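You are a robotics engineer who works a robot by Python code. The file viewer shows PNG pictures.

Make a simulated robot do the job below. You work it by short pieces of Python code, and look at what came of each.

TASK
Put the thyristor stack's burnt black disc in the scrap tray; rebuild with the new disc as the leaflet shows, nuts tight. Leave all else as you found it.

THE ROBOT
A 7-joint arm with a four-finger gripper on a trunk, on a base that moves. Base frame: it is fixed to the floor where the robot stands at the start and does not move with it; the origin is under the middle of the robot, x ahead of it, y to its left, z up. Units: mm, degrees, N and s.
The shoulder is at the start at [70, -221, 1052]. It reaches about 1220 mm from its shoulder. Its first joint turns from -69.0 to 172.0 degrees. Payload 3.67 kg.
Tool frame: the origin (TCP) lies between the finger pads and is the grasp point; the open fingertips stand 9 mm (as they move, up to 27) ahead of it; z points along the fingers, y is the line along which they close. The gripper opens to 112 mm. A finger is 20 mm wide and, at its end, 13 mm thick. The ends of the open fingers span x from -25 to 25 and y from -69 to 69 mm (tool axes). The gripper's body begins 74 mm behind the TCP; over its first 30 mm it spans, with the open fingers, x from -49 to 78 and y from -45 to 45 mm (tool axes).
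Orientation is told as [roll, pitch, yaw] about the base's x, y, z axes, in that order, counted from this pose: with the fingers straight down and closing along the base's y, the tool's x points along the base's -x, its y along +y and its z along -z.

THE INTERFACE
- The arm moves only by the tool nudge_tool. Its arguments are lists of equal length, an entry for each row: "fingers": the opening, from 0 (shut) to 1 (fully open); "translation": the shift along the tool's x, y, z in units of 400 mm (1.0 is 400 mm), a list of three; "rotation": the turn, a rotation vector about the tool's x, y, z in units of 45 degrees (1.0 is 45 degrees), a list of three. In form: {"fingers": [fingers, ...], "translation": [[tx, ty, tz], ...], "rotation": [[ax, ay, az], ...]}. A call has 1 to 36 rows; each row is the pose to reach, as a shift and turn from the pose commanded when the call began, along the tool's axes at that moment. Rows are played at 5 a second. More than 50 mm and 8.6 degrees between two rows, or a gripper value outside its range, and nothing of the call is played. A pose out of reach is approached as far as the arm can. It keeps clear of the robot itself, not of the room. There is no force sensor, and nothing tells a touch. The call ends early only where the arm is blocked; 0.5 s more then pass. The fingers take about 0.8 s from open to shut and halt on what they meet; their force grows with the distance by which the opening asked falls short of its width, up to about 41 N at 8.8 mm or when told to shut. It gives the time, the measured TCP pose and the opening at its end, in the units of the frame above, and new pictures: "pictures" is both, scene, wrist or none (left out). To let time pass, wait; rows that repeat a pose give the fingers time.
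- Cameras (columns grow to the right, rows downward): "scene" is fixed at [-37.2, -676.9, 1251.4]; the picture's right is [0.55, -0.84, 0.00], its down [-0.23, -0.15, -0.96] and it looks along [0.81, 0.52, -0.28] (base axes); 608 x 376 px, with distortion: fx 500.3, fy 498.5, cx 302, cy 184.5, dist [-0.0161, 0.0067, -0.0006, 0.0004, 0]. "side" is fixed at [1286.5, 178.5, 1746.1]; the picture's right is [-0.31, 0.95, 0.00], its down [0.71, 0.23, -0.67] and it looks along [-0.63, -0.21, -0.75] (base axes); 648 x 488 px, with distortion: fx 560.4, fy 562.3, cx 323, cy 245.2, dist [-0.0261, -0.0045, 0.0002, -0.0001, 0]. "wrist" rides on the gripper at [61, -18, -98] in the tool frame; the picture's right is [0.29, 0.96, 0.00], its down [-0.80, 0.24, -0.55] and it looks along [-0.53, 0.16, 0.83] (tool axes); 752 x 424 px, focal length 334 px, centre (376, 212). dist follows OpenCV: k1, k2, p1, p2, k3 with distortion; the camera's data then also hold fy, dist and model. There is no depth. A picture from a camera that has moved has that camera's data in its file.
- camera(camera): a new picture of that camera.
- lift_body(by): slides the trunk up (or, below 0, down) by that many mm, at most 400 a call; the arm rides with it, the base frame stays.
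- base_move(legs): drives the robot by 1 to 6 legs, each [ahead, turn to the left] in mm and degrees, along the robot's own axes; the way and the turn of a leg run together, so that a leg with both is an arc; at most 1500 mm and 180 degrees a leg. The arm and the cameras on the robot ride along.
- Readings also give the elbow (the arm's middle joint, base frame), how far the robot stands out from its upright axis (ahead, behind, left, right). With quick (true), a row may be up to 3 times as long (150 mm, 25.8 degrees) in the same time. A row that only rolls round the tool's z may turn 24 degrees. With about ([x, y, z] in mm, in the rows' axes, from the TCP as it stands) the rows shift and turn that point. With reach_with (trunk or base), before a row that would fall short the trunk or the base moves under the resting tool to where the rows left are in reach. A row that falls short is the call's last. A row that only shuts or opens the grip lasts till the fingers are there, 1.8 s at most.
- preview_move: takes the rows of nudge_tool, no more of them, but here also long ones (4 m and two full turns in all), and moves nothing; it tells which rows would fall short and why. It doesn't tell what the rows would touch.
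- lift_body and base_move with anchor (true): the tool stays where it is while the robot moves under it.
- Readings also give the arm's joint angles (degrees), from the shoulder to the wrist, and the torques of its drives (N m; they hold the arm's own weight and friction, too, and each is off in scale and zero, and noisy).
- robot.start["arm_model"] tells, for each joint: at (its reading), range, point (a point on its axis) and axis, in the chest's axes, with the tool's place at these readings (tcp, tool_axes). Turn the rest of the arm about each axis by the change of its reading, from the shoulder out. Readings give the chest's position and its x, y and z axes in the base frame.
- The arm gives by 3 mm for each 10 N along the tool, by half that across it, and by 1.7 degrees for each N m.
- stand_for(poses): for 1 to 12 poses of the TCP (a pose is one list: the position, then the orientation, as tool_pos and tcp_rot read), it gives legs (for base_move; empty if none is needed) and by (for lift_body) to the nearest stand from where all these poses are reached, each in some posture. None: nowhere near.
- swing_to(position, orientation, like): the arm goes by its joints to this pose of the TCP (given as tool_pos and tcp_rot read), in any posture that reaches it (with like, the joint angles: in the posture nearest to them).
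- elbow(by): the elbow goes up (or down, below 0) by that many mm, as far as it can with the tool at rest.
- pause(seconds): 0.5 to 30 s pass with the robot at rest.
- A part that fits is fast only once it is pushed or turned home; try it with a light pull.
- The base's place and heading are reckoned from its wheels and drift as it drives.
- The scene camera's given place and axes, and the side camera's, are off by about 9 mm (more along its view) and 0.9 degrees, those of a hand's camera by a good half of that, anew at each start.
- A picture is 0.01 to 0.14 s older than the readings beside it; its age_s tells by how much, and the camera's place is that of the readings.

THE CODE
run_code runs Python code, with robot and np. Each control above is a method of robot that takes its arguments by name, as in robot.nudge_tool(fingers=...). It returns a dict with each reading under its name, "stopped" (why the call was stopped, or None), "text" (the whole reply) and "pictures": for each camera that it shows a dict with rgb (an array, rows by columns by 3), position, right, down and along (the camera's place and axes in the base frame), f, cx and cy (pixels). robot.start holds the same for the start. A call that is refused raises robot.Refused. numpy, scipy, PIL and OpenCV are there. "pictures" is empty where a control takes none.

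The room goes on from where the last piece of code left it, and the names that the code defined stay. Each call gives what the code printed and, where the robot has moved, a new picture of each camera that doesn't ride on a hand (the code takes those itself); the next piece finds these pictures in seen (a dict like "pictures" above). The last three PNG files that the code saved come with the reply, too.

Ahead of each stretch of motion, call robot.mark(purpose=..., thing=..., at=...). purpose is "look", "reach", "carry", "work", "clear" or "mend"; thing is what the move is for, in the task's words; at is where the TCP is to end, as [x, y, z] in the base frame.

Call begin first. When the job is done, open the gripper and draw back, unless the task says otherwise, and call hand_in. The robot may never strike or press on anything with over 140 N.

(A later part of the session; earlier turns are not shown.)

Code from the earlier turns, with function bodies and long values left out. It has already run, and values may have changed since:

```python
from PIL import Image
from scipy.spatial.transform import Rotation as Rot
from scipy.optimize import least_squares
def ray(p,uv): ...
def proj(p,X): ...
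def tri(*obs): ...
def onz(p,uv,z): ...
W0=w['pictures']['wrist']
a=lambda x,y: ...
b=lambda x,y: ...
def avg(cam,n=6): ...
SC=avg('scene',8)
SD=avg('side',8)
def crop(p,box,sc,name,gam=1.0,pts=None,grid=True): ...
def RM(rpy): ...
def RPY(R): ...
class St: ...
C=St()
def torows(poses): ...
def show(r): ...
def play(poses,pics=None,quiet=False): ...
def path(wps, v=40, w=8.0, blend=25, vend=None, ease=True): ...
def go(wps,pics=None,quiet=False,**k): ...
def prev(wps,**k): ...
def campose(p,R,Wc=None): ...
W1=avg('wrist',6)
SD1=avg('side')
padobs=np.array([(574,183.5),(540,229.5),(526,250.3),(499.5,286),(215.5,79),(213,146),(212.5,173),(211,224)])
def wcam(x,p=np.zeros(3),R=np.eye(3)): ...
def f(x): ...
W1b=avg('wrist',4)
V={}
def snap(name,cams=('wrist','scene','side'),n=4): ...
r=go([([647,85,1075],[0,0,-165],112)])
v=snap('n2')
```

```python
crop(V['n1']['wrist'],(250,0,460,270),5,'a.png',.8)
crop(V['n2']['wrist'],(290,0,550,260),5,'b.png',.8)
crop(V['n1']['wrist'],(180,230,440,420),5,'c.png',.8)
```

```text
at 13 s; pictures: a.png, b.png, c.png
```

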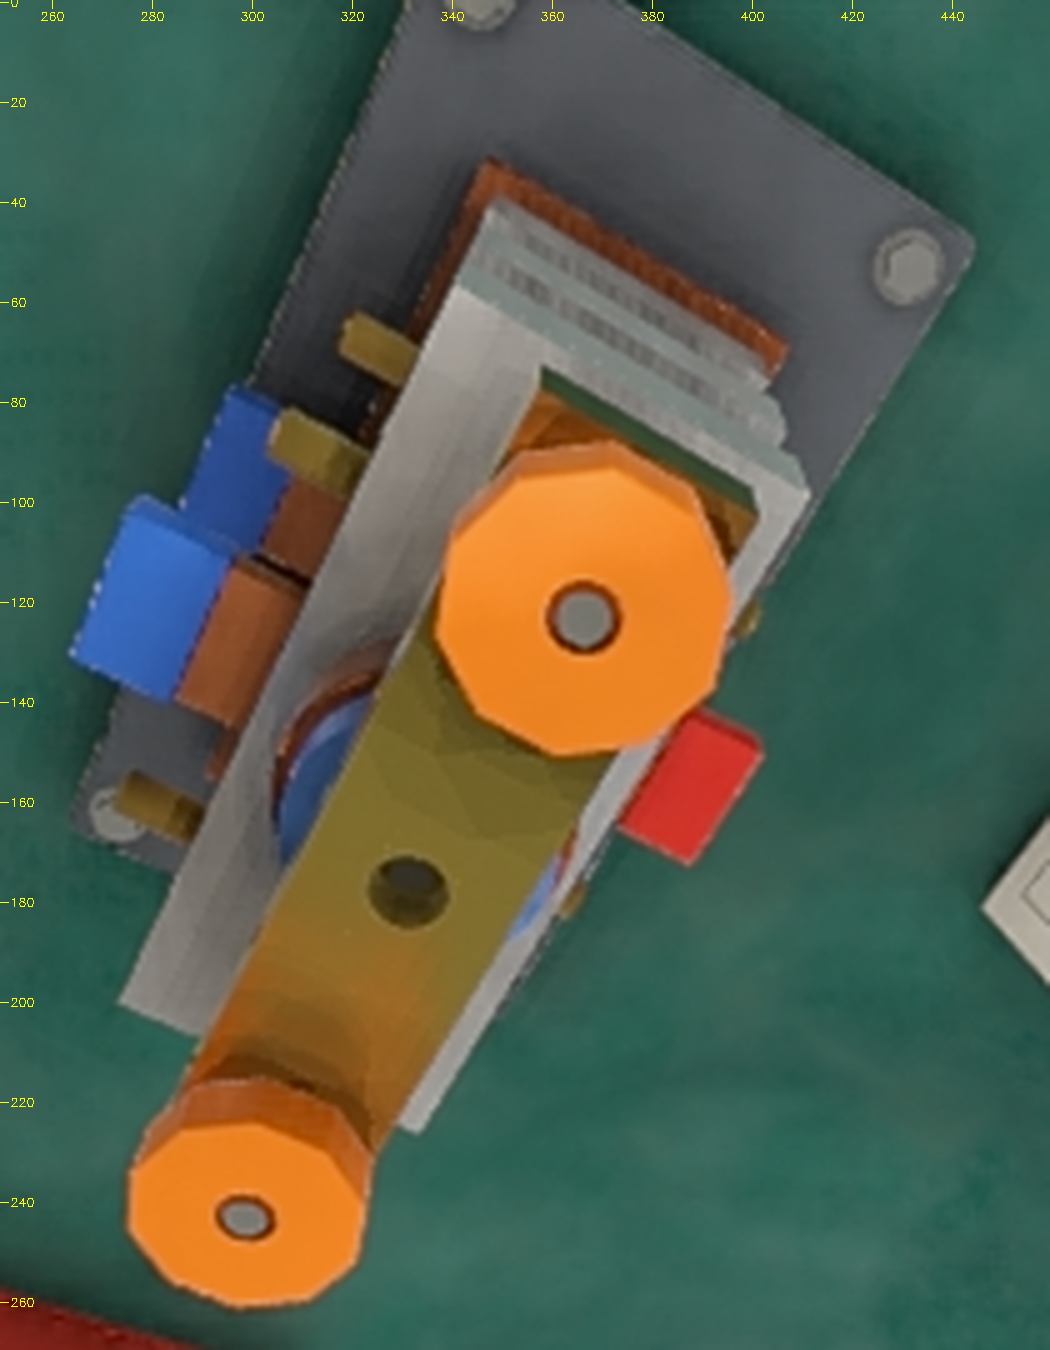

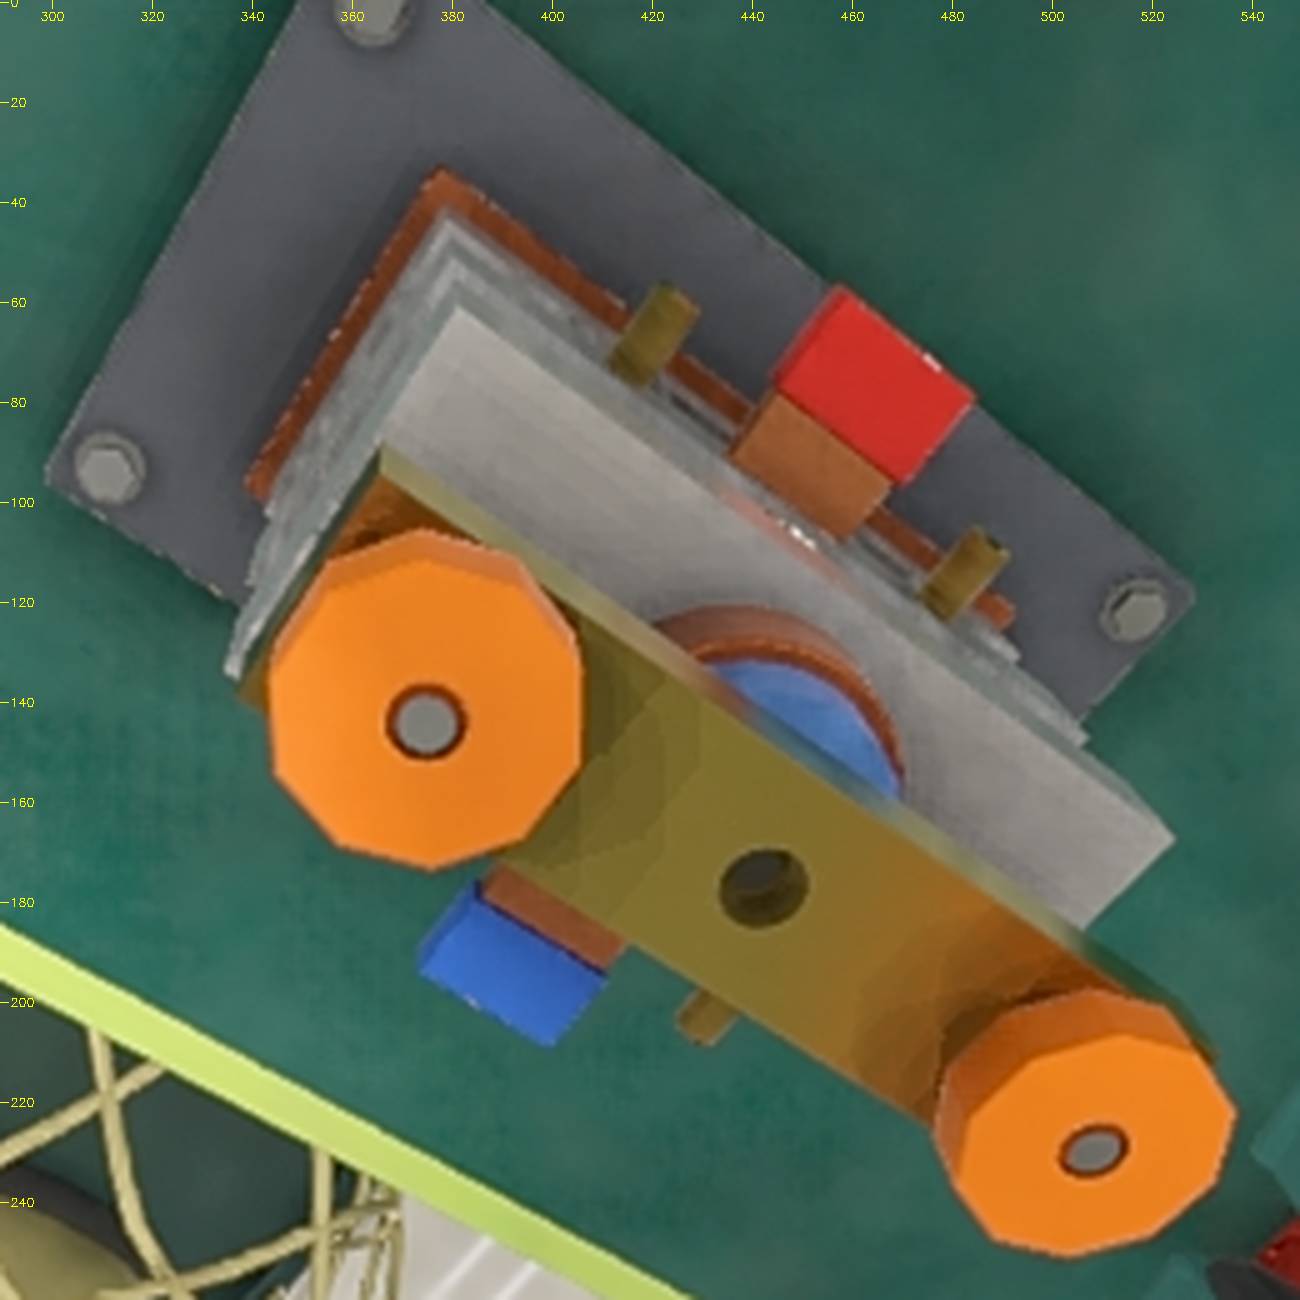

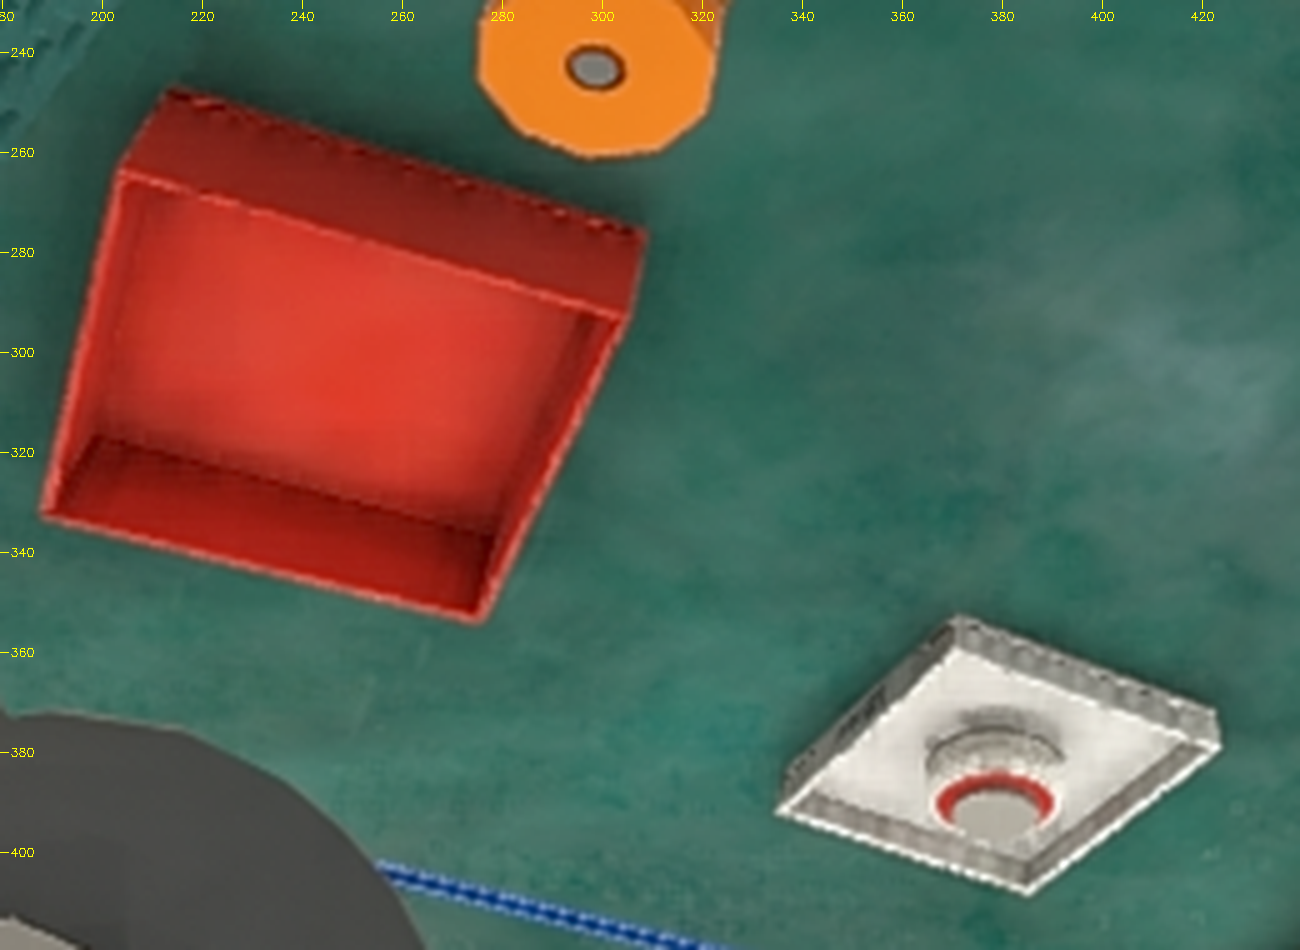

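```python
def cv_(box,sc): return lambda x,y:(box[0]+x/sc-.5,box[1]+y/sc-.5)
V['look0']=dict(V['look']);V['look0']['wrist']=W1;V['look0']['side']=SD1
PAR={}  # name:(init,sigma)
def P_(n,v,sg=1e3): PAR[n]=(np.atleast_1d(np.array(v,float)),np.broadcast_to(np.array(sg,float),np.atleast_1d(v).shape).copy())
P_('cs',np.zeros(6),[9,9,9,.8,.8,.8]);P_('cd',np.zeros(6),[9,9,9,.8,.8,.8]);P_('cw',np.zeros(6),[5,5,6,.5,.5,.5])
P_('fw',1,.01);P_('S',[650,33,-2])
for n,v_ in dict(rb=50,znut=1009,zbar=993,zbarb=981,ra=15,rl=64,sa=32,sb=64,z3=953,z3b=933,z2=912,z2b=892,z1=872,pa=36,pb=68,zcu=853,ca=45,cb=90,zsc=852,ba=55,bb=100,zb=848,zt=830,t0=48,t1=66,tw=14,zt3=947,zt2=906,xc=27,yj=66,zj=-35,xp=30,yp=28,zp=-76,ytip=56.5,ztip=8.5,ztray=865,zwt=845).items(): P_(n,v_)
P_('ztip',8.5,1.5);P_('ytip',56.5,.5)
for k in ('o1','o2','o3','ob'): P_(k,[0,0,0],[.6,.6,.5])
for k in ('nL','nR'): P_(k,[0,0],.3)
OBS=[]
def S3(q,a_,b_,z,o=None):
    if o is not None:
        t=np.radians(q[o][2]);a_,b_=q[o][0]+a_*np.cos(t)-b_*np.sin(t),q[o][1]+a_*np.sin(t)+b_*np.cos(t)
    t=np.radians(q['S'][2]);return np.array([q['S'][0]+a_*np.cos(t)-b_*np.sin(t),q['S'][1]+a_*np.sin(t)+b_*np.cos(t),z])
def cor(A,B,Z,i,j,o=None): return lambda q:S3(q,i*q[A],j*q[B],q[Z],o)
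nutL=lambda q:S3(q,q['nL'][0],q['rb']+q['nL'][1],q['znut']);nutR=lambda q:S3(q,q['nR'][0],-q['rb']+q['nR'][1],q['znut']);hole=lambda q:S3(q,0,0,q['zbar'],'ob')
def ob(view,cam,conv,lst,sg=.4):
    if view is not None and 'e_'+view not in PAR: P_('e_'+view,np.zeros(6),[.5,.5,.5,.1,.1,.1])
    for fn,xy in lst: OBS.append((view,cam,fn,np.array(conv(*xy)),sg))
top=lambda i,j:cor('sa','sb','z3',i,j,'o3');scr=lambda i,j:cor('ca','cb','zsc',i,j);cu=lambda i,j:cor('pa','pb','zcu',i,j);bt=lambda i,j:cor('ba','bb','zb',i,j);bb_=lambda i,j:cor('ba','bb','zt',i,j)
bar=lambda i,j:cor('ra','rl','zbar',i,j,'ob');mid=lambda i,j:cor('sa','sb','z2',i,j,'o2');midb=lambda i,j:cor('sa','sb','z2b',i,j,'o2');bot=lambda i,j:cor('sa','sb','z1',i,j,'o1')
blu=lambda t,j:cor(t,'tw','zt3',-1,j,'o3');red=lambda t,j:cor(t,'tw','zt2',1,j,'o2')
ob('n1','wrist',cv_((250,0),5),[(nutL,(584,618)),(nutR,(246,1218)),(hole,(408,892)),(top(-1,1),(457,287)),(top(1,1),(810,494)),(top(-1,-1),(118,1001)),(top(1,-1),(418,1134)),(scr(1,1),(909,268)),(cu(-1,1),(487,168)),(cu(1,1),(787,355)),(blu('t1',1),(133,510)),(blu('t1',-1),(70,655)),(blu('t0',-1),(168,704)),(blu('t0',1),(232,562)),(red('t1',1),(763,757)),(red('t1',-1),(690,866)),(red('t0',-1),(617,826)),(bar(-1,1),(538,392)),(bar(1,1),(758,518))])
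ob('n2','wrist',cv_((290,0),5),[(nutL,(426,721)),(nutR,(1093,1150)),(hole,(764,888)),(top(1,1),(459,305)),(top(1,-1),(1176,839)),(top(-1,1),(224,668)),(scr(-1,1),(108,470)),(scr(1,-1),(1136,612)),(bt(-1,1),(45,478)),(bt(1,-1),(1195,597)),(cu(1,1),(441,175)),(cu(-1,1),(246,487)),(cu(1,-1),(1015,612)),(red('t1',1),(840,292)),(red('t1',-1),(975,400)),(red('t0',-1),(903,485)),(red('t0',1),(776,378)),(blu('t1',1),(418,970)),(blu('t1',-1),(550,1047)),(bar(1,1),(381,476)),(mid(1,1),(452,262)),(bot(1,1),(448,228))])
ob(None,'scene',cv_((140,155),9),[(nutL,(350,85)),(nutR,(660,154)),(hole,(504,187)),(top(-1,1),(230,350)),(top(-1,-1),(628,465)),(top(1,-1),(815,380)),(cor('sa','sb','z3b',-1,-1,'o3'),(630,540)),(mid(-1,-1),(638,627)),(mid(1,-1),(824,540)),(mid(-1,1),(249,505)),(midb(-1,-1),(640,706)),(midb(1,-1),(826,617)),(bot(-1,-1),(650,787)),(bot(1,-1),(835,700)),(bot(-1,1),(259,658)),(cu(-1,-1),(655,878)),(cu(1,-1),(858,780)),(cu(-1,1),(247,733)),(scr(-1,1),(135,750)),(scr(-1,-1),(684,941)),(scr(1,-1),(971,801)),(bt(-1,1),(85,772)),(bt(-1,-1),(692,992)),(bt(1,-1),(1031,818)),(bb_(-1,-1),(695,1062)),(bb_(1,-1),(1035,882)),(bb_(-1,1),(90,838)),(bar(-1,-1),(670,262)),(bar(-1,1),(258,165)),(bar(1,-1),(765,228)),(cor('ra','rl','zbarb',-1,-1,'ob'),(672,316))])
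ob(None,'side',cv_((290,230),9),[(nutR,(374,133)),(nutL,(857,268)),(hole,(609,254)),(top(1,-1),(253,398)),(top(1,1),(862,570)),(scr(1,-1),(120,714)),(scr(1,1),(916,962)),(scr(-1,1),(1028,637)),(bt(1,-1),(70,745)),(bt(1,1),(945,1020)),(bt(-1,1),(1080,625)),(bb_(1,1),(938,1060)),(bb_(1,-1),(74,790)),(cu(1,-1),(238,680)),(cu(1,1),(838,858))])
def pose(q,view):
    e=q['e_'+view];return V[view]['p']+e[:3],Rot.from_rotvec(e[3:],degrees=True).as_matrix()@V[view]['R']
def T_(view,fn):
    def g(q):
        p,R=pose(q,view);return p+R@np.array(fn(q))
    return g
dj=lambda v_,i,j:T_(v_,lambda q:(i*q['xc'],j*q['yj'],q['zj']));pj=lambda v_,i,j:T_(v_,lambda q:(i*q['xp'],j*q['yp'],q['zp']));tp=lambda v_,x,j:T_(v_,lambda q:(x,j*q['ytip'],q['ztip']))
ob('start','side',cv_((510,0),7),[(dj('start',-1,-1),(160,637)),(dj('start',-1,1),(768,748)),(pj('start',-1,-1),(386,532)),(pj('start',-1,1),(636,577))])
ob('look0','side',cv_((345,80),7),[(dj('look0',-1,-1),(146,705)),(dj('look0',-1,1),(777,840)),(pj('look0',-1,-1),(350,580)),(pj('look0',-1,1),(623,632)),(tp('look0',-25,-1),(163,927)),(tp('look0',-25,1),(673,1040))])
ob('look','scene',cv_((90,0),8),[(dj('look',1,1),(260,706)),(dj('look',1,-1),(650,737)),(pj('look',1,-1),(455,585)),(tp('look',25,1),(390,875)),(tp('look',5,1),(443,832)),(tp('look',-5,1),(468,810)),(tp('look',-25,1),(520,767))])
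ob('n1','scene',cv_((110,20),6),[(dj('n1',-1,-1),(302,483)),(pj('n1',-1,-1),(379,346)),(pj('n1',-1,1),(487,329)),(tp('n1',25,1),(436,571)),(tp('n1',5,1),(482,572)),(tp('n1',-5,1),(507,574)),(tp('n1',-25,1),(560,576))])
ob('n2','scene',cv_((110,20),6),[(dj('n2',-1,-1),(172,519)),(dj('n2',-1,1),(545,537)),(pj('n2',-1,-1),(267,408)),(pj('n2',-1,1),(420,411))])
idn=lambda x,y:(x,y)
ob('n1','wrist',idn,[(tp('n1',x,j),tuple(padobs[i*4+k])) for i,j in enumerate((1,-1)) for k,x in enumerate((25,5,-5,-25))],.8)
def F_(n,init,z=None):
    if n not in PAR: P_(n,init)
    return (lambda q:q[n]) if z is None else (lambda q:np.r_[q[n],q[z]])
tr=[F_('tr%d'%i,v_,'ztray') for i,v_ in enumerate([(570,-220),(706,-210),(715,-373),(580,-376)])]
wt=[F_('wt%d'%i,v_,'zwt') for i,v_ in enumerate([(870,-360),(970,-370),(970,-480),(870,-480)])]
nd=F_('nd',(930,-428,855));lTR=F_('lTR',(955,1,1102));lTL=F_('lTL',(969,413,1105));lBR=F_('lBR',(815,5,832));lBL=F_('lBL',(830,420,832))
ob('n1','wrist',cv_((180,230),5),[(tr[0],(117,170)),(tr[1],(628,317)),(tr[2],(482,624)),(tr[3],(40,516)),(wt[1],(1222,748)),(wt[2],(1028,896)),(wt[3],(775,811)),(nd,(996,815)),(lambda q:np.r_[q['tr0'],q['zt']],(168,87)),(lambda q:np.r_[q['tr1'],q['zt']],(648,233))])
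ob(None,'scene',cv_((400,215),8),[(wt[0],(162,270)),(wt[1],(368,122)),(wt[2],(850,243)),(wt[3],(672,425)),(nd,(510,208))])
ob(None,'side',cv_((30,310),8),[(wt[3],(328,102)),(wt[0],(760,292)),(nd,(353,362))])
ob(None,'scene',idn,[(tr[0],(279,287)),(tr[1],(322,256)),(tr[2],(403,277)),(tr[3],(369,314)),(lTR,(293.5,106)),(lTL,(174.5,94.7)),(lBR,(256,229.5)),(lBL,(140.5,196))],1.)
ob(None,'side',idn,[(tr[3],(182,226)),(tr[0],(250,239)),(tr[1],(228,289)),(tr[2],(152,272)),(lTR,(278,362)),(lTL,(607,471))],1.2)
ob('look0','wrist',idn,[(lTR,(213,287)),(lBR,(287,17.5)),(lBL,(598,135))],.8)
ob('start','wrist',idn,[(lBL,(361.5,293))],.8);ob('n1','wrist',idn,[(lBR,(446,181.3))],.5)
P_('e_start',np.zeros(6),[1,1,1,.15,.15,.15])
def fixc(p0,x):
    M=Rot.from_rotvec(x[3:],degrees=True).as_matrix();d={k:p0[k] for k in('f','fy','cx','cy','dist')}
    d.update(position=p0['position']+x[:3],right=M@p0['right'],down=M@p0['down'],along=M@p0['along']);return d
def fproj(p,X):
    d=X-p['position'];z=d@p['along'];x=d@p['right']/z;y=d@p['down']/z
    if 'dist' in p:
        k1,k2,p1,p2,_=p['dist'];r2=x*x+y*y;m=1+k1*r2+k2*r2*r2;x,y=x*m+2*p1*x*y+p2*(r2+2*x*x),y*m+p1*(r2+2*y*y)+2*p2*x*y
    return np.array([p['f']*x+p['cx'],p.get('fy',p['f'])*y+p['cy']])
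def getcam(q,view,cam):
    if cam=='scene': return fixc(SC,q['cs'])
    if cam=='side': return fixc(SD,q['cd'])
    c=wcam(q['cw'],*pose(q,view));c['f']=334*q['fw'];return c
Q={}
def solve(verbose=True):
    global Q,CS,CD
    names=list(PAR);x0=np.concatenate([PAR[n][0] for n in names]);sg=np.concatenate([PAR[n][1] for n in names])
    xi=np.concatenate([np.atleast_1d(Q[n]) if n in Q else PAR[n][0] for n in names])
    def un(x):
        q={};i=0
        for n in names:
            k=len(PAR[n][0]);q[n]=x[i] if k==1 else x[i:i+k];i+=k
        return q
    def res(x):
        q=un(x);cc={};o=[]
        for view,cam,fn,uv,s_ in OBS:
            key=(view if cam=='wrist' else None,cam)
            if key not in cc: cc[key]=getcam(q,view,cam)
            o.append((fproj(cc[key],fn(q))-uv)/s_)
        return np.r_[np.concatenate(o),(x-x0)/sg]
    o=least_squares(res,xi,loss='soft_l1',f_scale=2.,max_nfev=25,x_scale='jac');Q=un(o.x);sd=un(np.sqrt(np.diag(np.linalg.inv(o.jac.T@o.jac))))
    e=o.fun[:2*len(OBS)].reshape(-1,2);print('rms',np.sqrt((e**2).mean()))
    for i in np.where(np.abs(e).max(1)>3)[0]: print('  outlier',OBS[i][:2],OBS[i][3],e[i]*OBS[i][4])
    CS=fixc(SC,Q['cs']);CD=fixc(SD,Q['cd'])
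    if verbose:
        for n in names: print(n,np.round(Q[n],2),'+-',np.round(sd[n],2),end=' ; ' if np.ndim(Q[n])==0 else '\n')
    return sd
sd=solve()
print('\n',nutL(Q),nutR(Q))
```

```text
rms 1.1688544270504029
  outlier ('n2', 'wrist') [444.7  75.1] [0.01 1.58]
  outlier (None, 'scene') [209.28 206.17] [ 0.19 -1.76]
  outlier ('look0', 'side') [394.5  162.36] [ 1.57 -0.12]
  outlier ('n1', 'wrist') [574.  183.5] [-3.82  1.63]
  outlier ('n1', 'wrist') [211. 224.] [-0.88 -3.36]
  outlier (None, 'scene') [445.5  229.75] [-0.12  1.56]
  outlier (None, 'scene') [505.75 244.88] [0.07 1.55]
  outlier (None, 'side') [228 289] [-4.57  0.6 ]
  outlier ('look0', 'wrist') [287.   17.5] [0.3  3.55]
cs [ 0.14  7.2  -2.81 -0.1   0.33  0.44] +- [3.56 4.05 3.74 0.11 0.16 0.15]
cd [ 0.15  1.59  8.06 -0.09  0.09 -0.1 ] +- [3.86 2.73 4.09 0.11 0.21 0.15]
cw [-1.84 -3.21  1.94 -0.19 -0.09 -0.07] +- [0.52 0.44 2.87 0.14 0.12 0.12]
fw 1.01 +- 0.0 ; S [643.97  33.5   -2.5 ] +- [1.82 0.57 0.15]
rb 50.4 +- 0.35 ; znut 1003.32 +- 2.91 ; zbar 986.39 +- 2.93 ; zbarb 973.36 +- 3.05 ; ra 15.05 +- 0.18 ; rl 66.37 +- 0.37 ; sa 28.16 +- 0.16 ; sb 64.52 +- 0.3 ; z3 946.78 +- 3.01 ; z3b 926.58 +- 3.14 ; z2 908.33 +- 3.14 ; z2b 890.24 +- 3.24 ; z1 870.93 +- 3.19 ; pa 31.55 +- 0.22 ; pb 67.5 +- 0.34 ; zcu 851.87 +- 3.22 ; ca 44.93 +- 0.29 ; cb 90.46 +- 0.43 ; zsc 846.32 +- 3.23 ; ba 53.82 +- 0.33 ; bb 99.72 +- 0.46 ; zb 842.03 +- 3.24 ; zt 824.79 +- 3.29 ; t0 40.65 +- 0.27 ; t1 56.29 +- 0.31 ; tw 13.12 +- 0.13 ; zt3 940.18 +- 3.05 ; zt2 902.88 +- 3.16 ; xc 25.35 +- 0.6 ; yj 69.62 +- 0.37 ; zj -45.73 +- 2.83 ; xp 26.21 +- 0.59 ; yp 28.27 +- 0.33 ; zp -83.15 +- 2.8 ; ytip 57.78 +- 0.31 ; ztip 3.19 +- 2.86 ; ztray 857.52 +- 3.26 ; zwt 840.69 +- 3.38 ; o1 [-0.91 -0.9   0.12] +- [0.36 0.32 0.28]
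o2 [-0.66 -0.08 -0.07] +- [0.24 0.28 0.23]
o3 [-0.82 -0.23 -0.16] +- [0.25 0.22 0.12]
ob [-1.41 -0.34 -0.08] +- [0.34 0.27 0.19]
nL [-1.06  0.03] +- [0.37 0.28]
nR [-1.18  0.04] +- [0.38 0.28]
e_n1 [ 4.76 -0.33  1.08  0.   -0.83  0.23] +- [1.75 0.39 0.44 0.09 0.2  0.1 ]
e_n2 [ 4.26 -0.29  0.18 -0.35 -0.61  0.01] +- [1.76 0.38 0.4  0.15 0.18 0.09]
e_start [ 1.03  0.49 -0.16 -0.02 -0.2  -0.04] +- [1.12 0.86 0.86 0.14 0.17 0.15]
e_look0 [ 4.45 -0.69  0.01  0.07 -0.15  0.15] +- [1.8  0.49 0.47 0.1  0.13 0.12]
e_look [ 3.16 -1.02  0.54  0.01 -0.03 -0.09] +- [1.87 0.82 0.45 0.1  0.1  0.11]
tr0 [ 557.59 -229.63] +- [2.1 1.7]
tr1 [ 697.98 -223.66] +- [2.26 1.63]
tr2 [ 705.56 -384.26] +- [2.53 2.38]
tr3 [ 564.94 -388.88] +- [2.37 2.45]
wt0 [ 867.68 -353.57] +- [2.87 2.05]
wt1 [ 987.48 -367.14] +- [3.31 2.23]
wt2 [ 972.89 -496.82] +- [3.48 2.7 ]
wt3 [ 852.58 -483.4 ] +- [2.99 2.55]
nd [ 919.89 -424.64  854.71] +- [3.04 2.32 3.38]
lTR [ 938.3     0.24 1090.2 ] +- [2.92 1.28 2.92]
lTL [ 958.02  422.5  1094.5 ] +- [2.82 2.16 3.9 ]
lBR [791.39   4.81 824.85] +- [2.67 1.24 4.3 ]
lBL [804.46 424.82 826.61] +- [3.51 3.18 4.56]

 [ 645.11   83.93 1003.32] [ 640.6   -16.76 1003.32]
at 13 s; pictures: none, as the robot has not moved
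```

```python
def solve(verbose=True,only=None):
    global Q,CS,CD
    names=list(PAR);x0=np.concatenate([PAR[n][0] for n in names]);sg=np.concatenate([PAR[n][1] for n in names])
    x=np.concatenate([np.atleast_1d(Q[n]) if n in Q else PAR[n][0] for n in names])
    def un(x):
        q={};i=0
        for n in names:
            k=len(PAR[n][0]);q[n]=x[i] if k==1 else x[i:i+k];i+=k
        return q
    def res(x):
        q=un(x);cc={};o=[]
        for view,cam,fn,uv,s_ in OBS:
            key=(view if cam=='wrist' else None,cam)
            if key not in cc: cc[key]=getcam(q,view,cam)
            o.append((fproj(cc[key],fn(q))-uv)/s_)
        return np.concatenate(o)
    for it in range(4):
        r0=res(x);J=np.stack([(res(x+1e-4*np.eye(len(x))[i])-r0)/1e-4 for i in range(len(x))],1)
        dx=np.zeros(len(x))
        for k in range(15):
            wgt=1/np.sqrt(1+((r0+J@dx)/2)**2)
            H=J.T@(J*wgt[:,None])+np.diag(1/sg**2);dx=-np.linalg.solve(H,J.T@(wgt*r0)+(x-x0)/sg**2)
        x=x+dx
        if np.abs(dx).max()<.03: break
    Q=un(x);sd=un(np.sqrt(np.diag(np.linalg.inv(H))))
    e=res(x).reshape(-1,2);print('rms',np.sqrt((e**2).mean()),'prior',(((x-x0)/sg)**2).sum(),'it',it)
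    for i in np.where(np.abs(e).max(1)>3.5)[0]: print('  outlier',OBS[i][:2],OBS[i][3],e[i]*OBS[i][4])
    CS=fixc(SC,Q['cs']);CD=fixc(SD,Q['cd'])
    if verbose:
        for n in (only or names): print(n,np.round(Q[n],3),'+-',np.round(sd[n],2),end=' ; ' if np.ndim(Q[n])==0 else '\n')
    return sd
sd=solve()
print('\n',nutL(Q),nutR(Q))
```

```text
rms 0.826624899906569 prior 22.834760896091083 it 2
  outlier ('n2', 'wrist') [444.7  75.1] [-0.06  1.52]
cs [ 5.2   9.56  6.96 -0.25  1.43  0.63] +- [2.92 3.23 2.52 0.09 0.12 0.13]
cd [-3.95  0.24 -5.59 -0.15  0.49 -0.28] +- [2.58 2.34 2.94 0.09 0.15 0.13]
cw [-3.92 -4.    9.41 -0.61 -0.09 -0.1 ] +- [0.32 0.28 1.16 0.08 0.08 0.09]
fw 0.999 +- 0.0 ; S [636.83  34.28  -2.58] +- [0.42 0.48 0.12]
rb 50.001 +- 0.31 ; znut 998.899 +- 1.2 ; zbar 982.358 +- 1.22 ; zbarb 969.917 +- 1.46 ; ra 14.696 +- 0.15 ; rl 65.835 +- 0.3 ; sa 27.971 +- 0.14 ; sb 64.088 +- 0.24 ; z3 942.666 +- 1.29 ; z3b 923.56 +- 1.52 ; z2 904.857 +- 1.41 ; z2b 886.763 +- 1.51 ; z1 867.453 +- 1.48 ; pa 31.471 +- 0.19 ; pb 67.192 +- 0.29 ; zcu 848.244 +- 1.49 ; ca 44.776 +- 0.26 ; cb 90.062 +- 0.36 ; zsc 842.746 +- 1.5 ; ba 53.726 +- 0.29 ; bb 99.192 +- 0.38 ; zb 838.615 +- 1.51 ; zt 821.652 +- 1.56 ; t0 40.444 +- 0.23 ; t1 55.995 +- 0.26 ; tw 13.039 +- 0.11 ; zt3 936.396 +- 1.35 ; zt2 898.33 +- 1.5 ; xc 25.633 +- 0.51 ; yj 69.093 +- 0.32 ; zj -41.857 +- 1.11 ; xp 26.36 +- 0.51 ; yp 28.119 +- 0.28 ; zp -78.926 +- 1.14 ; ytip 56.872 +- 0.22 ; ztip 7.315 +- 1.08 ; ztray 854.443 +- 1.56 ; zwt 835.511 +- 1.68 ; o1 [-0.69 -0.81  0.1 ] +- [0.31 0.29 0.27]
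o2 [-0.22 -0.21 -0.05] +- [0.19 0.24 0.2 ]
o3 [-0.02 -0.27 -0.15] +- [0.16 0.2  0.11]
ob [-0.07 -0.21 -0.05] +- [0.2  0.24 0.17]
nL [0.1  0.03] +- [0.19 0.27]
nR [-0.05  0.03] +- [0.2  0.27]
e_n1 [0.31 0.2  0.41 0.01 0.05 0.08] +- [0.36 0.34 0.33 0.08 0.08 0.07]
e_n2 [-0.27 -0.28 -0.16 -0.01  0.04 -0.09] +- [0.37 0.34 0.34 0.08 0.08 0.08]
e_start [ 0.18  0.37  0.06 -0.02 -0.07 -0.01] +- [0.9  0.76 0.79 0.14 0.13 0.14]
e_look0 [ 0.1  -0.16 -0.15  0.02  0.02  0.06] +- [0.44 0.4  0.44 0.09 0.09 0.09]
e_look [-0.2   0.11 -0.13 -0.04 -0.01 -0.02] +- [0.44 0.46 0.37 0.1  0.1  0.1 ]
tr0 [ 549.63 -227.58] +- [0.92 1.39]
tr1 [ 689.42 -220.83] +- [0.89 1.36]
tr2 [ 696.75 -381.16] +- [1.21 2.01]
tr3 [ 556.66 -386.62] +- [1.21 2.04]
wt0 [ 857.6  -351.59] +- [1.43 1.73]
wt1 [ 977.21 -364.31] +- [1.81 1.88]
wt2 [ 962.46 -493.44] +- [1.94 2.28]
wt3 [ 842.66 -480.71] +- [1.47 2.12]
nd [ 909.86 -422.11  849.26] +- [1.51 1.94 1.7 ]
lTR [ 932.54    1.46 1085.22] +- [1.79 1.06 1.45]
lTL [ 950.22  421.43 1083.22] +- [2.03 1.87 2.89]
lBR [783.11   6.79 822.07] +- [1.38 0.95 2.55]
lBL [800.08 426.88 823.59] +- [2.44 2.65 3.04]

 [639.18  84.26 998.9 ] [634.53 -15.64 998.9 ]
at 13 s; pictures: none, as the robot has not moved
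```

```python
c2=getcam(Q,'n2','wrist');c1=getcam(Q,'n1','wrist')
def polar(c,conv,pts,ctr):
    for xy in pts:
        X=onz(c,conv(*xy),ctr[2])-ctr;print(round(np.hypot(*X[:2]),1),round(np.degrees(np.arctan2(X[1],X[0]))%36,1),end=' | ')
    print()
polar(c2,cv_((290,0),5),[(432,870),(335,849),(275,773),(523,840),(583,762)],nutL(Q))
polar(c2,cv_((290,0),5),[(1237,1115),(1218,1183),(1152,1238),(1067,1258),(993,1240)],nutR(Q))
# gripper outline, in tool axes
def tool_on(cam,view,uv,axis,val):
    p,R=pose(Q,view);o,d=ray(cam,uv);o=R.T@(o-p);d=R.T@d;return o+d*(val-o[axis])/d[axis]
cs_=cv_((350,120),7)
print('side n1 box',[tool_on(CD,'n1',cs_(*xy),1,17) for xy in [(110,472),(118,358),(203,478)]])
print('body',[tool_on(CD,'n1',cs_(*xy),1,45) for xy in [(203,580),(447,600),(215,385)]])
cs_=cv_((110,20),6)
print('scene n1 cam',[tool_on(CS,'n1',cs_(*xy),1,-18) for xy in [(95,207),(150,168),(158,265),(196,235),(210,208)]])
print('scene n2 box',[tool_on(CS,'n2',cs_(*xy),0,-49) for xy in [(245,390),(345,393),(245,272),(342,272)]])
cs_=cv_((345,80),7)
print('side look box',[tool_on(CD,'look0',cs_(*xy),0,-49) for xy in [(412,577),(575,602),(432,417),(598,440)]])
```

```text
17.3 33.9 | 17.7 33.6 | 17.0 33.3 | 17.3 33.5 | 17.3 34.5 | 
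17.3 31.7 | 17.7 32.7 | 17.7 33.1 | 17.4 33.4 | 17.3 33.5 | 
side n1 box [array([-46.98,  17.  , -88.19]), array([ -47.05,   17.  , -119.47]), array([-27.3 ,  17.  , -88.91])]
body [array([-25.13,  45.  , -85.92]), array([ 25.1 ,  45.  , -86.77]), array([ -26.56,   45.  , -138.39])]
scene n1 cam [array([  90.83,  -18.  , -119.46]), array([  66.36,  -18.  , -131.82]), array([  67.21,  -18.  , -101.4 ]), array([  50.4 ,  -18.  , -111.07]), array([  43.66,  -18.  , -119.54])]
scene n2 box [array([-49.  , -19.29, -87.04]), array([-49.  ,  16.72, -86.97]), array([ -49.  ,  -15.14, -122.89]), array([ -49.  ,   19.4 , -123.26])]
side look box [array([-49.  , -14.85, -86.68]), array([-49.  ,  18.76, -88.27]), array([ -49.  ,  -17.02, -119.63]), array([ -49.  ,   16.63, -121.41])]
at 13 s; pictures: none, as the robot has not moved
```

```python
def tipz(g): return 8+np.sqrt(55.2**2-(g/2-15.6)**2)-37.4
NL=nutL(Q)[:2].copy();NR=nutR(Q)[:2].copy();ZN=1013.5
robot.mark(purpose='reach',thing='left nut',at=[*NL,ZN])
r=go([([*NL,1040],[0,0,-246],56),([*NL,ZN],[0,0,-254.4],50)],blend=10)
def wc(name=None):
    if name is None: c=wcam(Q['cw'],C.p,C.R)
    elif 'e_'+name in Q: return getcam(Q,name,'wrist')
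    else: c=wcam(Q['cw'],V[name]['p'],V[name]['R'])
    c['f']=334*Q['fw'];return c
def circ(c,r_,z,n=24): return np.array([[c[0]+r_*np.cos(t),c[1]+r_*np.sin(t),z] for t in np.linspace(0,2*np.pi,n,endpoint=False)])
v=snap('g1')
crop(v['wrist'],(220,60,560,330),4,'a.png',.8,pts=proj(wc(),np.r_[circ(NL,17.4,999),[[*NL,999]],circ(NR,17.4,999)]))
crop(v['scene'],(140,110,240,210),9,'b.png',.7)
```

```text
t 17.0 pos [640.7, 84.1, 1014.9] rot [0.1, -0.1, 105.5] gap 50.1 stop None | cmd [ 639.18   84.26 1013.5 ] [  0.    0.  105.6] 
  q [97.7, 21.1, 73.9, 107.6, 93.1, 75.1, 159.6] tau [47.19, -1.35, 28.54, -4.78, -0.42, -0.24, -0.32] chest z 1300.7
at 17 s; pictures: scene, side, a.png, b.png
```

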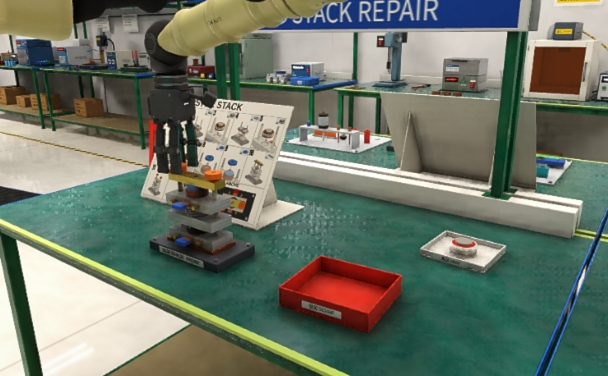

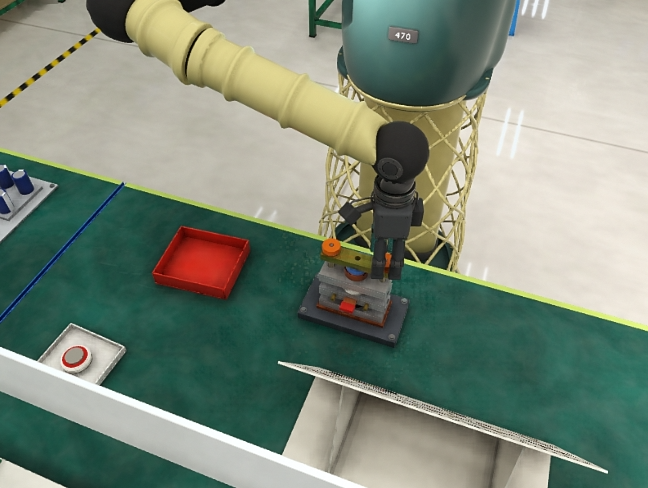

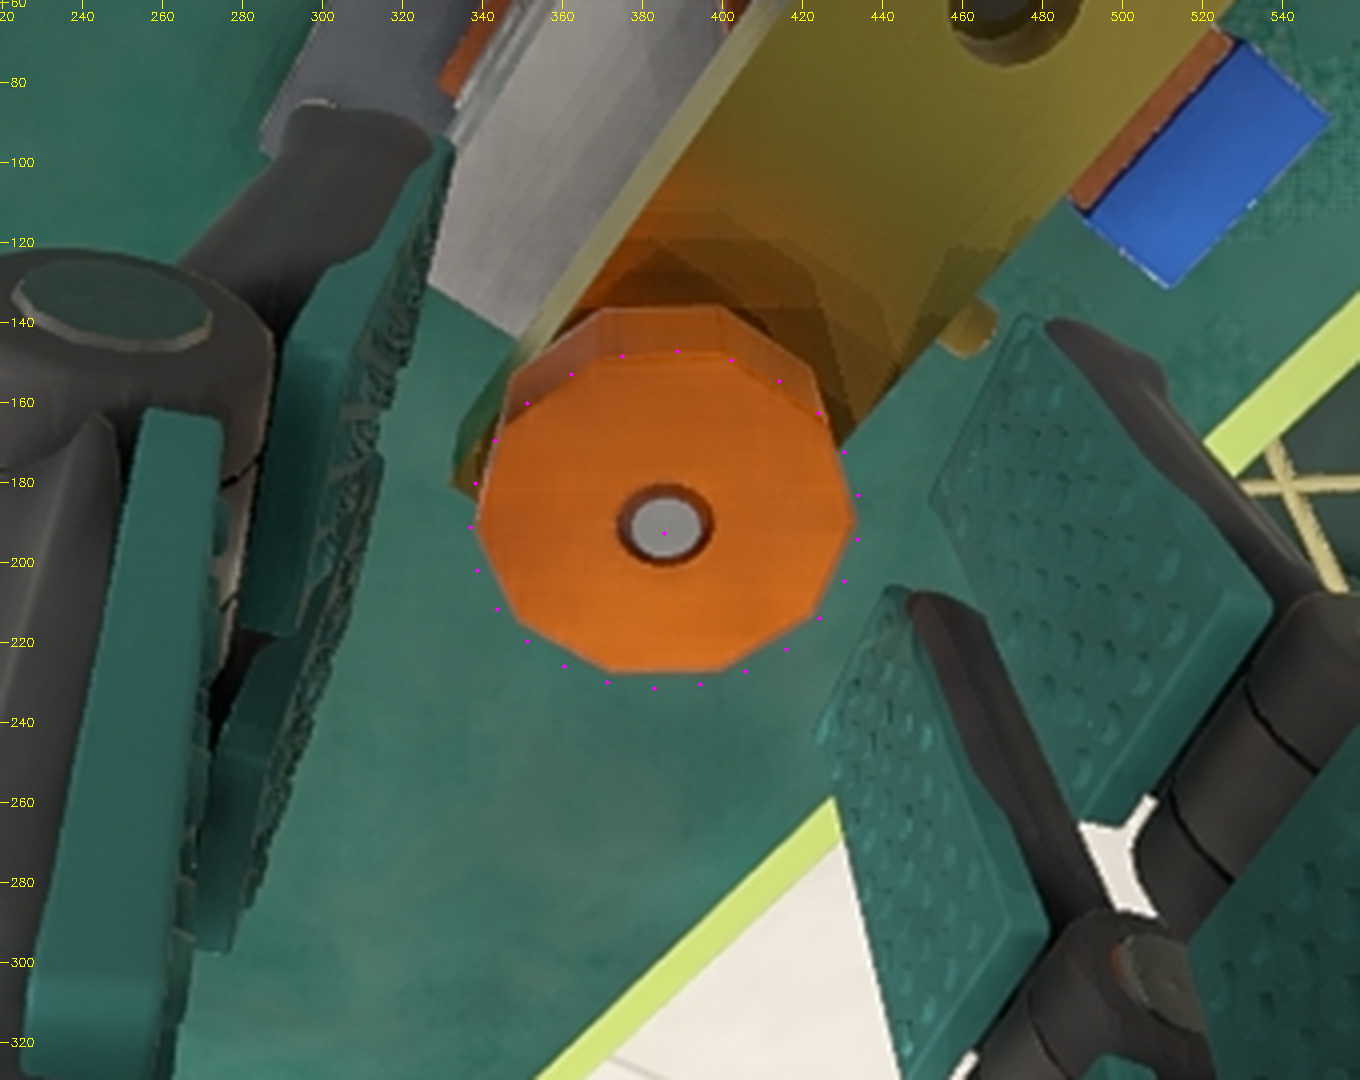

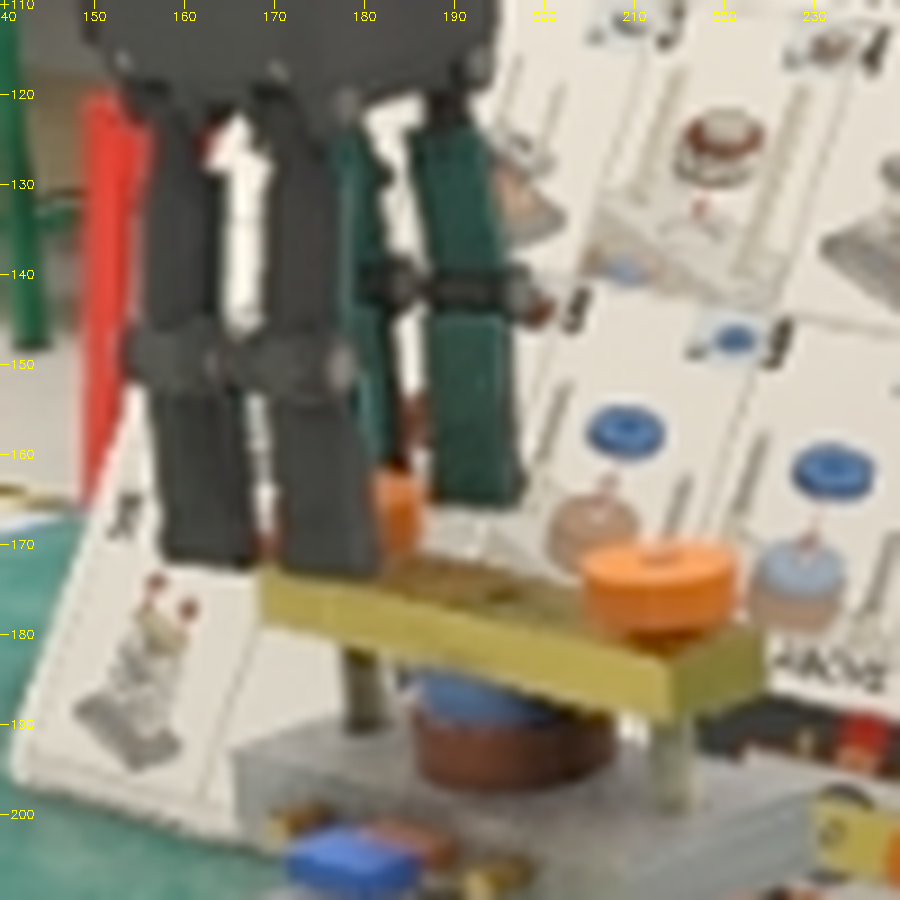

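```python
P_('zt50',25);P_('yt50',25.5,.5)
tp50=lambda v_,x,j:T_(v_,lambda q:(x,j*q['yt50'],q['zt50']))
ob('g1','wrist',cv_((220,60),4),[(nutL,(665,524)),(blu('t1',-1),(1331,118)),(blu('t1',1),(1168,289)),(top(1,1),(428,283)),(bar(1,1),(453,487))])
ob('g1','wrist',cv_((220,60),4),[(tp50('g1',25,1),(1028,312)),(tp50('g1',5,1),(930,495)),(tp50('g1',-5,1),(890,585)),(tp50('g1',-25,1),(815,738)),(tp50('g1',25,-1),(452,145))],1.)
solve(only=['cw','S','znut','zbar','z3','zt','zt50','yt50','ztip','e_g1']);print(nutL(Q),nutR(Q))
def grip(g,pics=None,n=1,quiet=False): return play([(C.p,C.R,g)]*n,pics,quiet)
def roll(dyaw,step=22,g=None,first=None,quiet=False):
    # pure roll about the tool's z; dyaw>0 is anticlockwise seen from above
    n=int(np.ceil(abs(dyaw)/step));g=C.g if g is None else g
    P=[(C.p,C.R@Rot.from_euler('z',-a_,degrees=True).as_matrix(),g) for a_ in np.linspace(0,dyaw,n+1)[1:]]
    r=play(P,quiet=quiet);C.yaw+=dyaw;return r
robot.mark(purpose='work',thing='left nut: unscrew',at=[*NL,ZN])
r=grip(0)
v=snap('g1c',('wrist',))
r=roll(108,step=14)
v=snap('g1t')
crop(V['g1c']['wrist'],(220,60,560,330),3,'a.png',.8)
crop(v['wrist'],(220,60,560,330),3,'b.png',.8)
crop(v['scene'],(140,110,240,210),9,'c.png',.7)
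```

```text
rms 1.2883403399937792 prior 27.31732562792232 it 1
  outlier ('n2', 'wrist') [444.7  75.1] [-0.05  1.44]
  outlier ('g1', 'wrist') [326.5  130.25] [-5.9 -4. ]
cw [-3.98 -3.81  9.35 -0.56 -0.09 -0.05] +- [0.3  0.25 1.13 0.08 0.08 0.09]
S [636.73  34.09  -2.56] +- [0.36 0.38 0.12]
znut 998.524 +- 1.13 ; zbar 982.462 +- 1.14 ; z3 942.447 +- 1.21 ; zt 821.41 +- 1.44 ; zt50 24.609 +- 1.18 ; yt50 25.914 +- 0.21 ; ztip 7.181 +- 1.07 ; e_g1 [ 0.05  0.07  0.42 -0.01 -0.05 -0.14] +- [0.32 0.35 0.39 0.1  0.09 0.09]
[639.21  84.06 998.52] [634.44 -15.95 998.52]
t 17.5 pos [640.5, 83.5, 1014.1] rot [0.1, -0.2, 105.5] gap 31.8 stop None | cmd [ 639.18   84.26 1013.5 ] [  0.    0.  105.6] 
  q [97.7, 21.0, 74.0, 107.5, 93.2, 75.1, 159.6] tau [46.12, -0.45, 26.15, -3.97, -0.35, 0.01, -0.24] chest z 1300.7
t 19.6 pos [640.2, 83.3, 1015.1] rot [-0.4, -0.1, -146.4] gap 31.8 stop None | cmd [ 639.18   84.26 1013.5 ] [   0.     0.  -146.4] 
  q [95.7, 21.5, 75.7, 107.5, 91.7, 76.7, 51.5] tau [49.86, -1.67, 28.5, -5.38, -1.24, -0.11, -0.22] chest z 1305.1
at 20 s; pictures: scene, side, a.png, b.png, c.png
```

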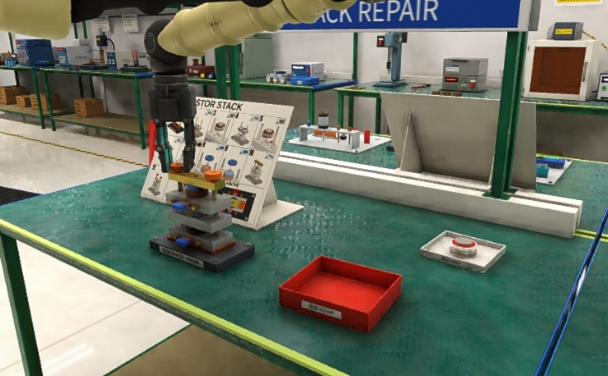

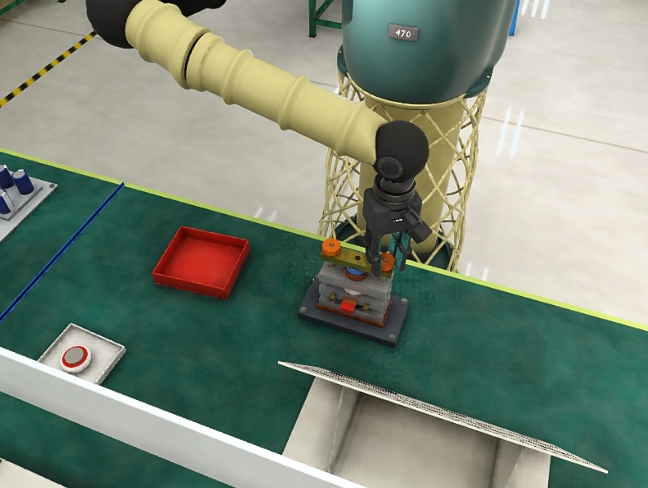

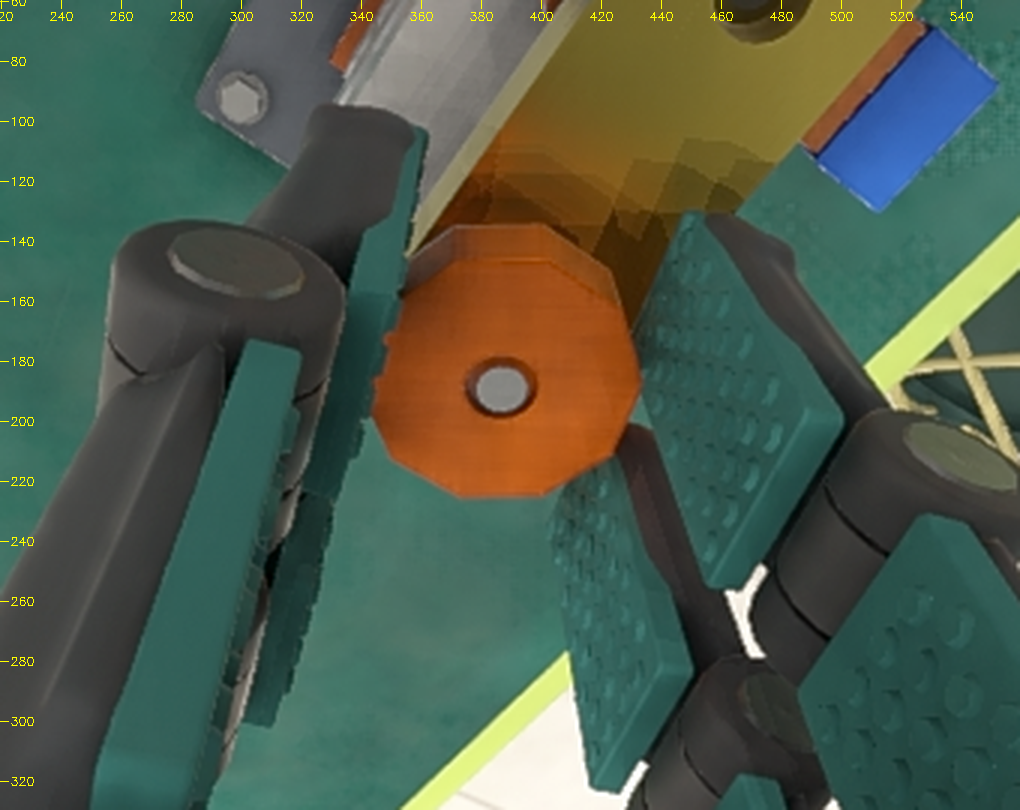

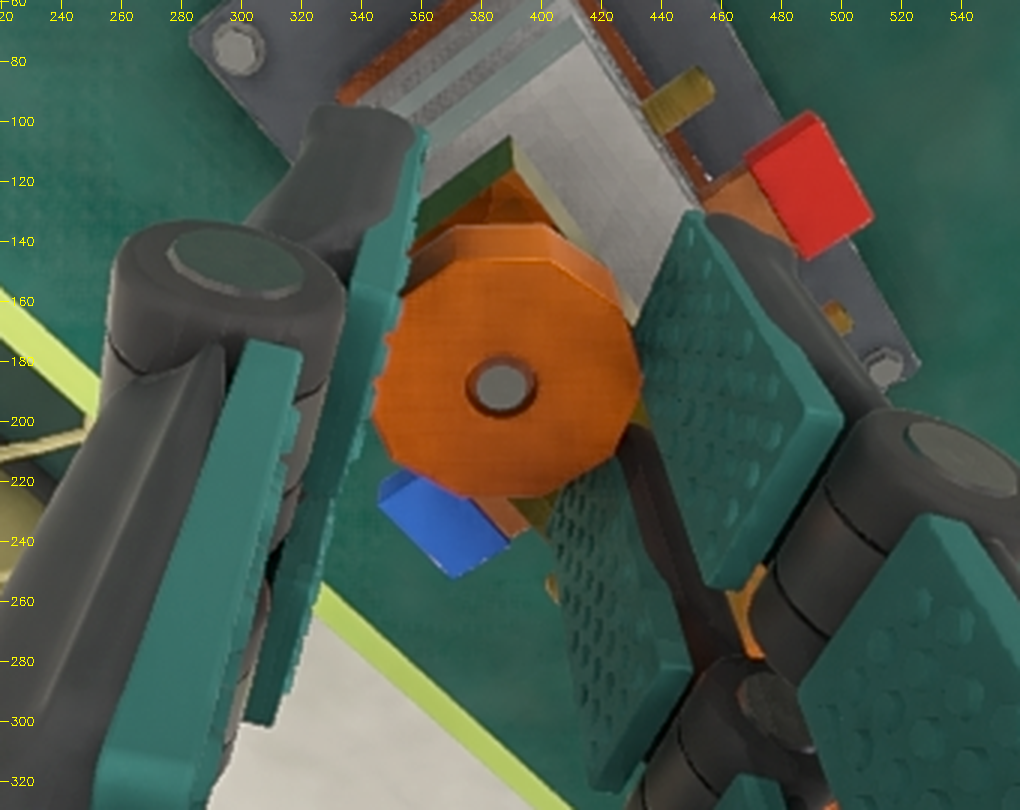

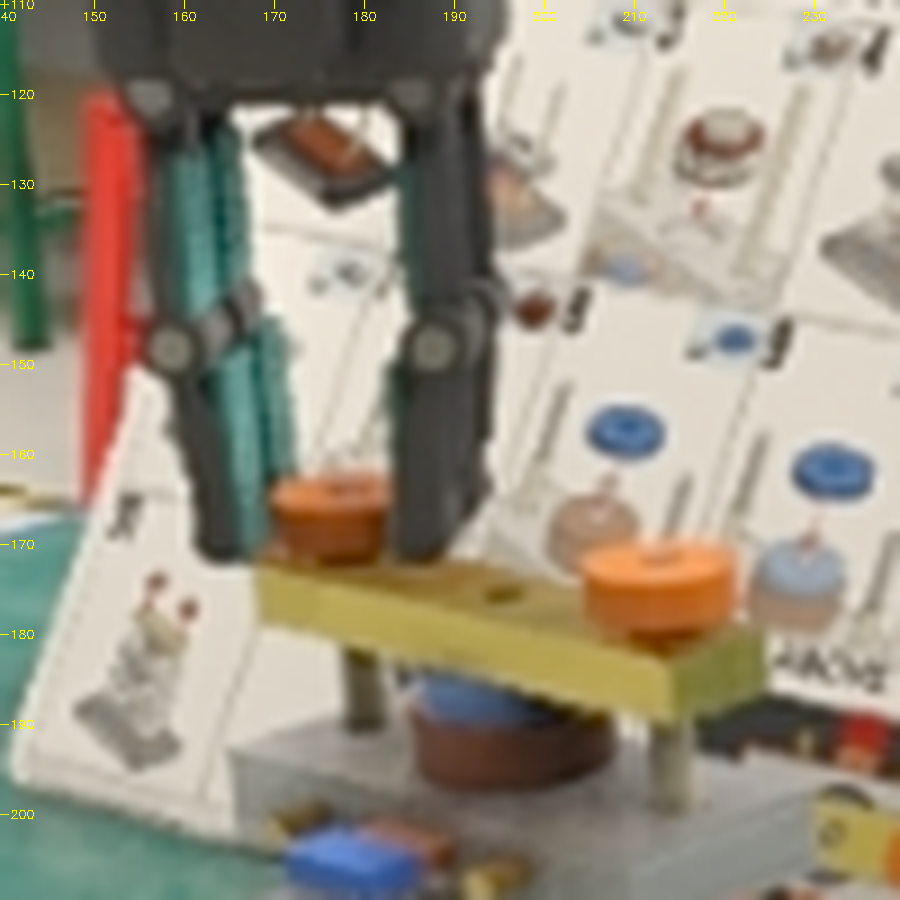

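```python
OBS[:]=[o for o in OBS if not(o[0]=='g1' and abs(o[3][0]-326.5)<.1)]
r=roll(216)
v=snap('g1e')
crop(V['g1c']['wrist'],(340,125,440,235),8,'a.png',.8)
crop(v['wrist'],(340,125,440,235),8,'b.png',.8)
crop(v['scene'],(140,110,240,210),9,'c.png',.7)
```

```text
t 21.9 pos [640.6, 84.5, 1016.6] rot [-0.3, 0.0, 69.8] gap 31.8 stop None | cmd [ 639.18   84.26 1013.5 ] [ 0.   0.  69.6] 
  q [95.1, 21.7, 77.0, 107.7, 90.9, 78.0, -164.3] tau [44.94, -1.59, 25.62, -0.9, 0.15, -0.2, -0.18] chest z 1300.6
at 22 s; pictures: scene, side, a.png, b.png, c.png
```

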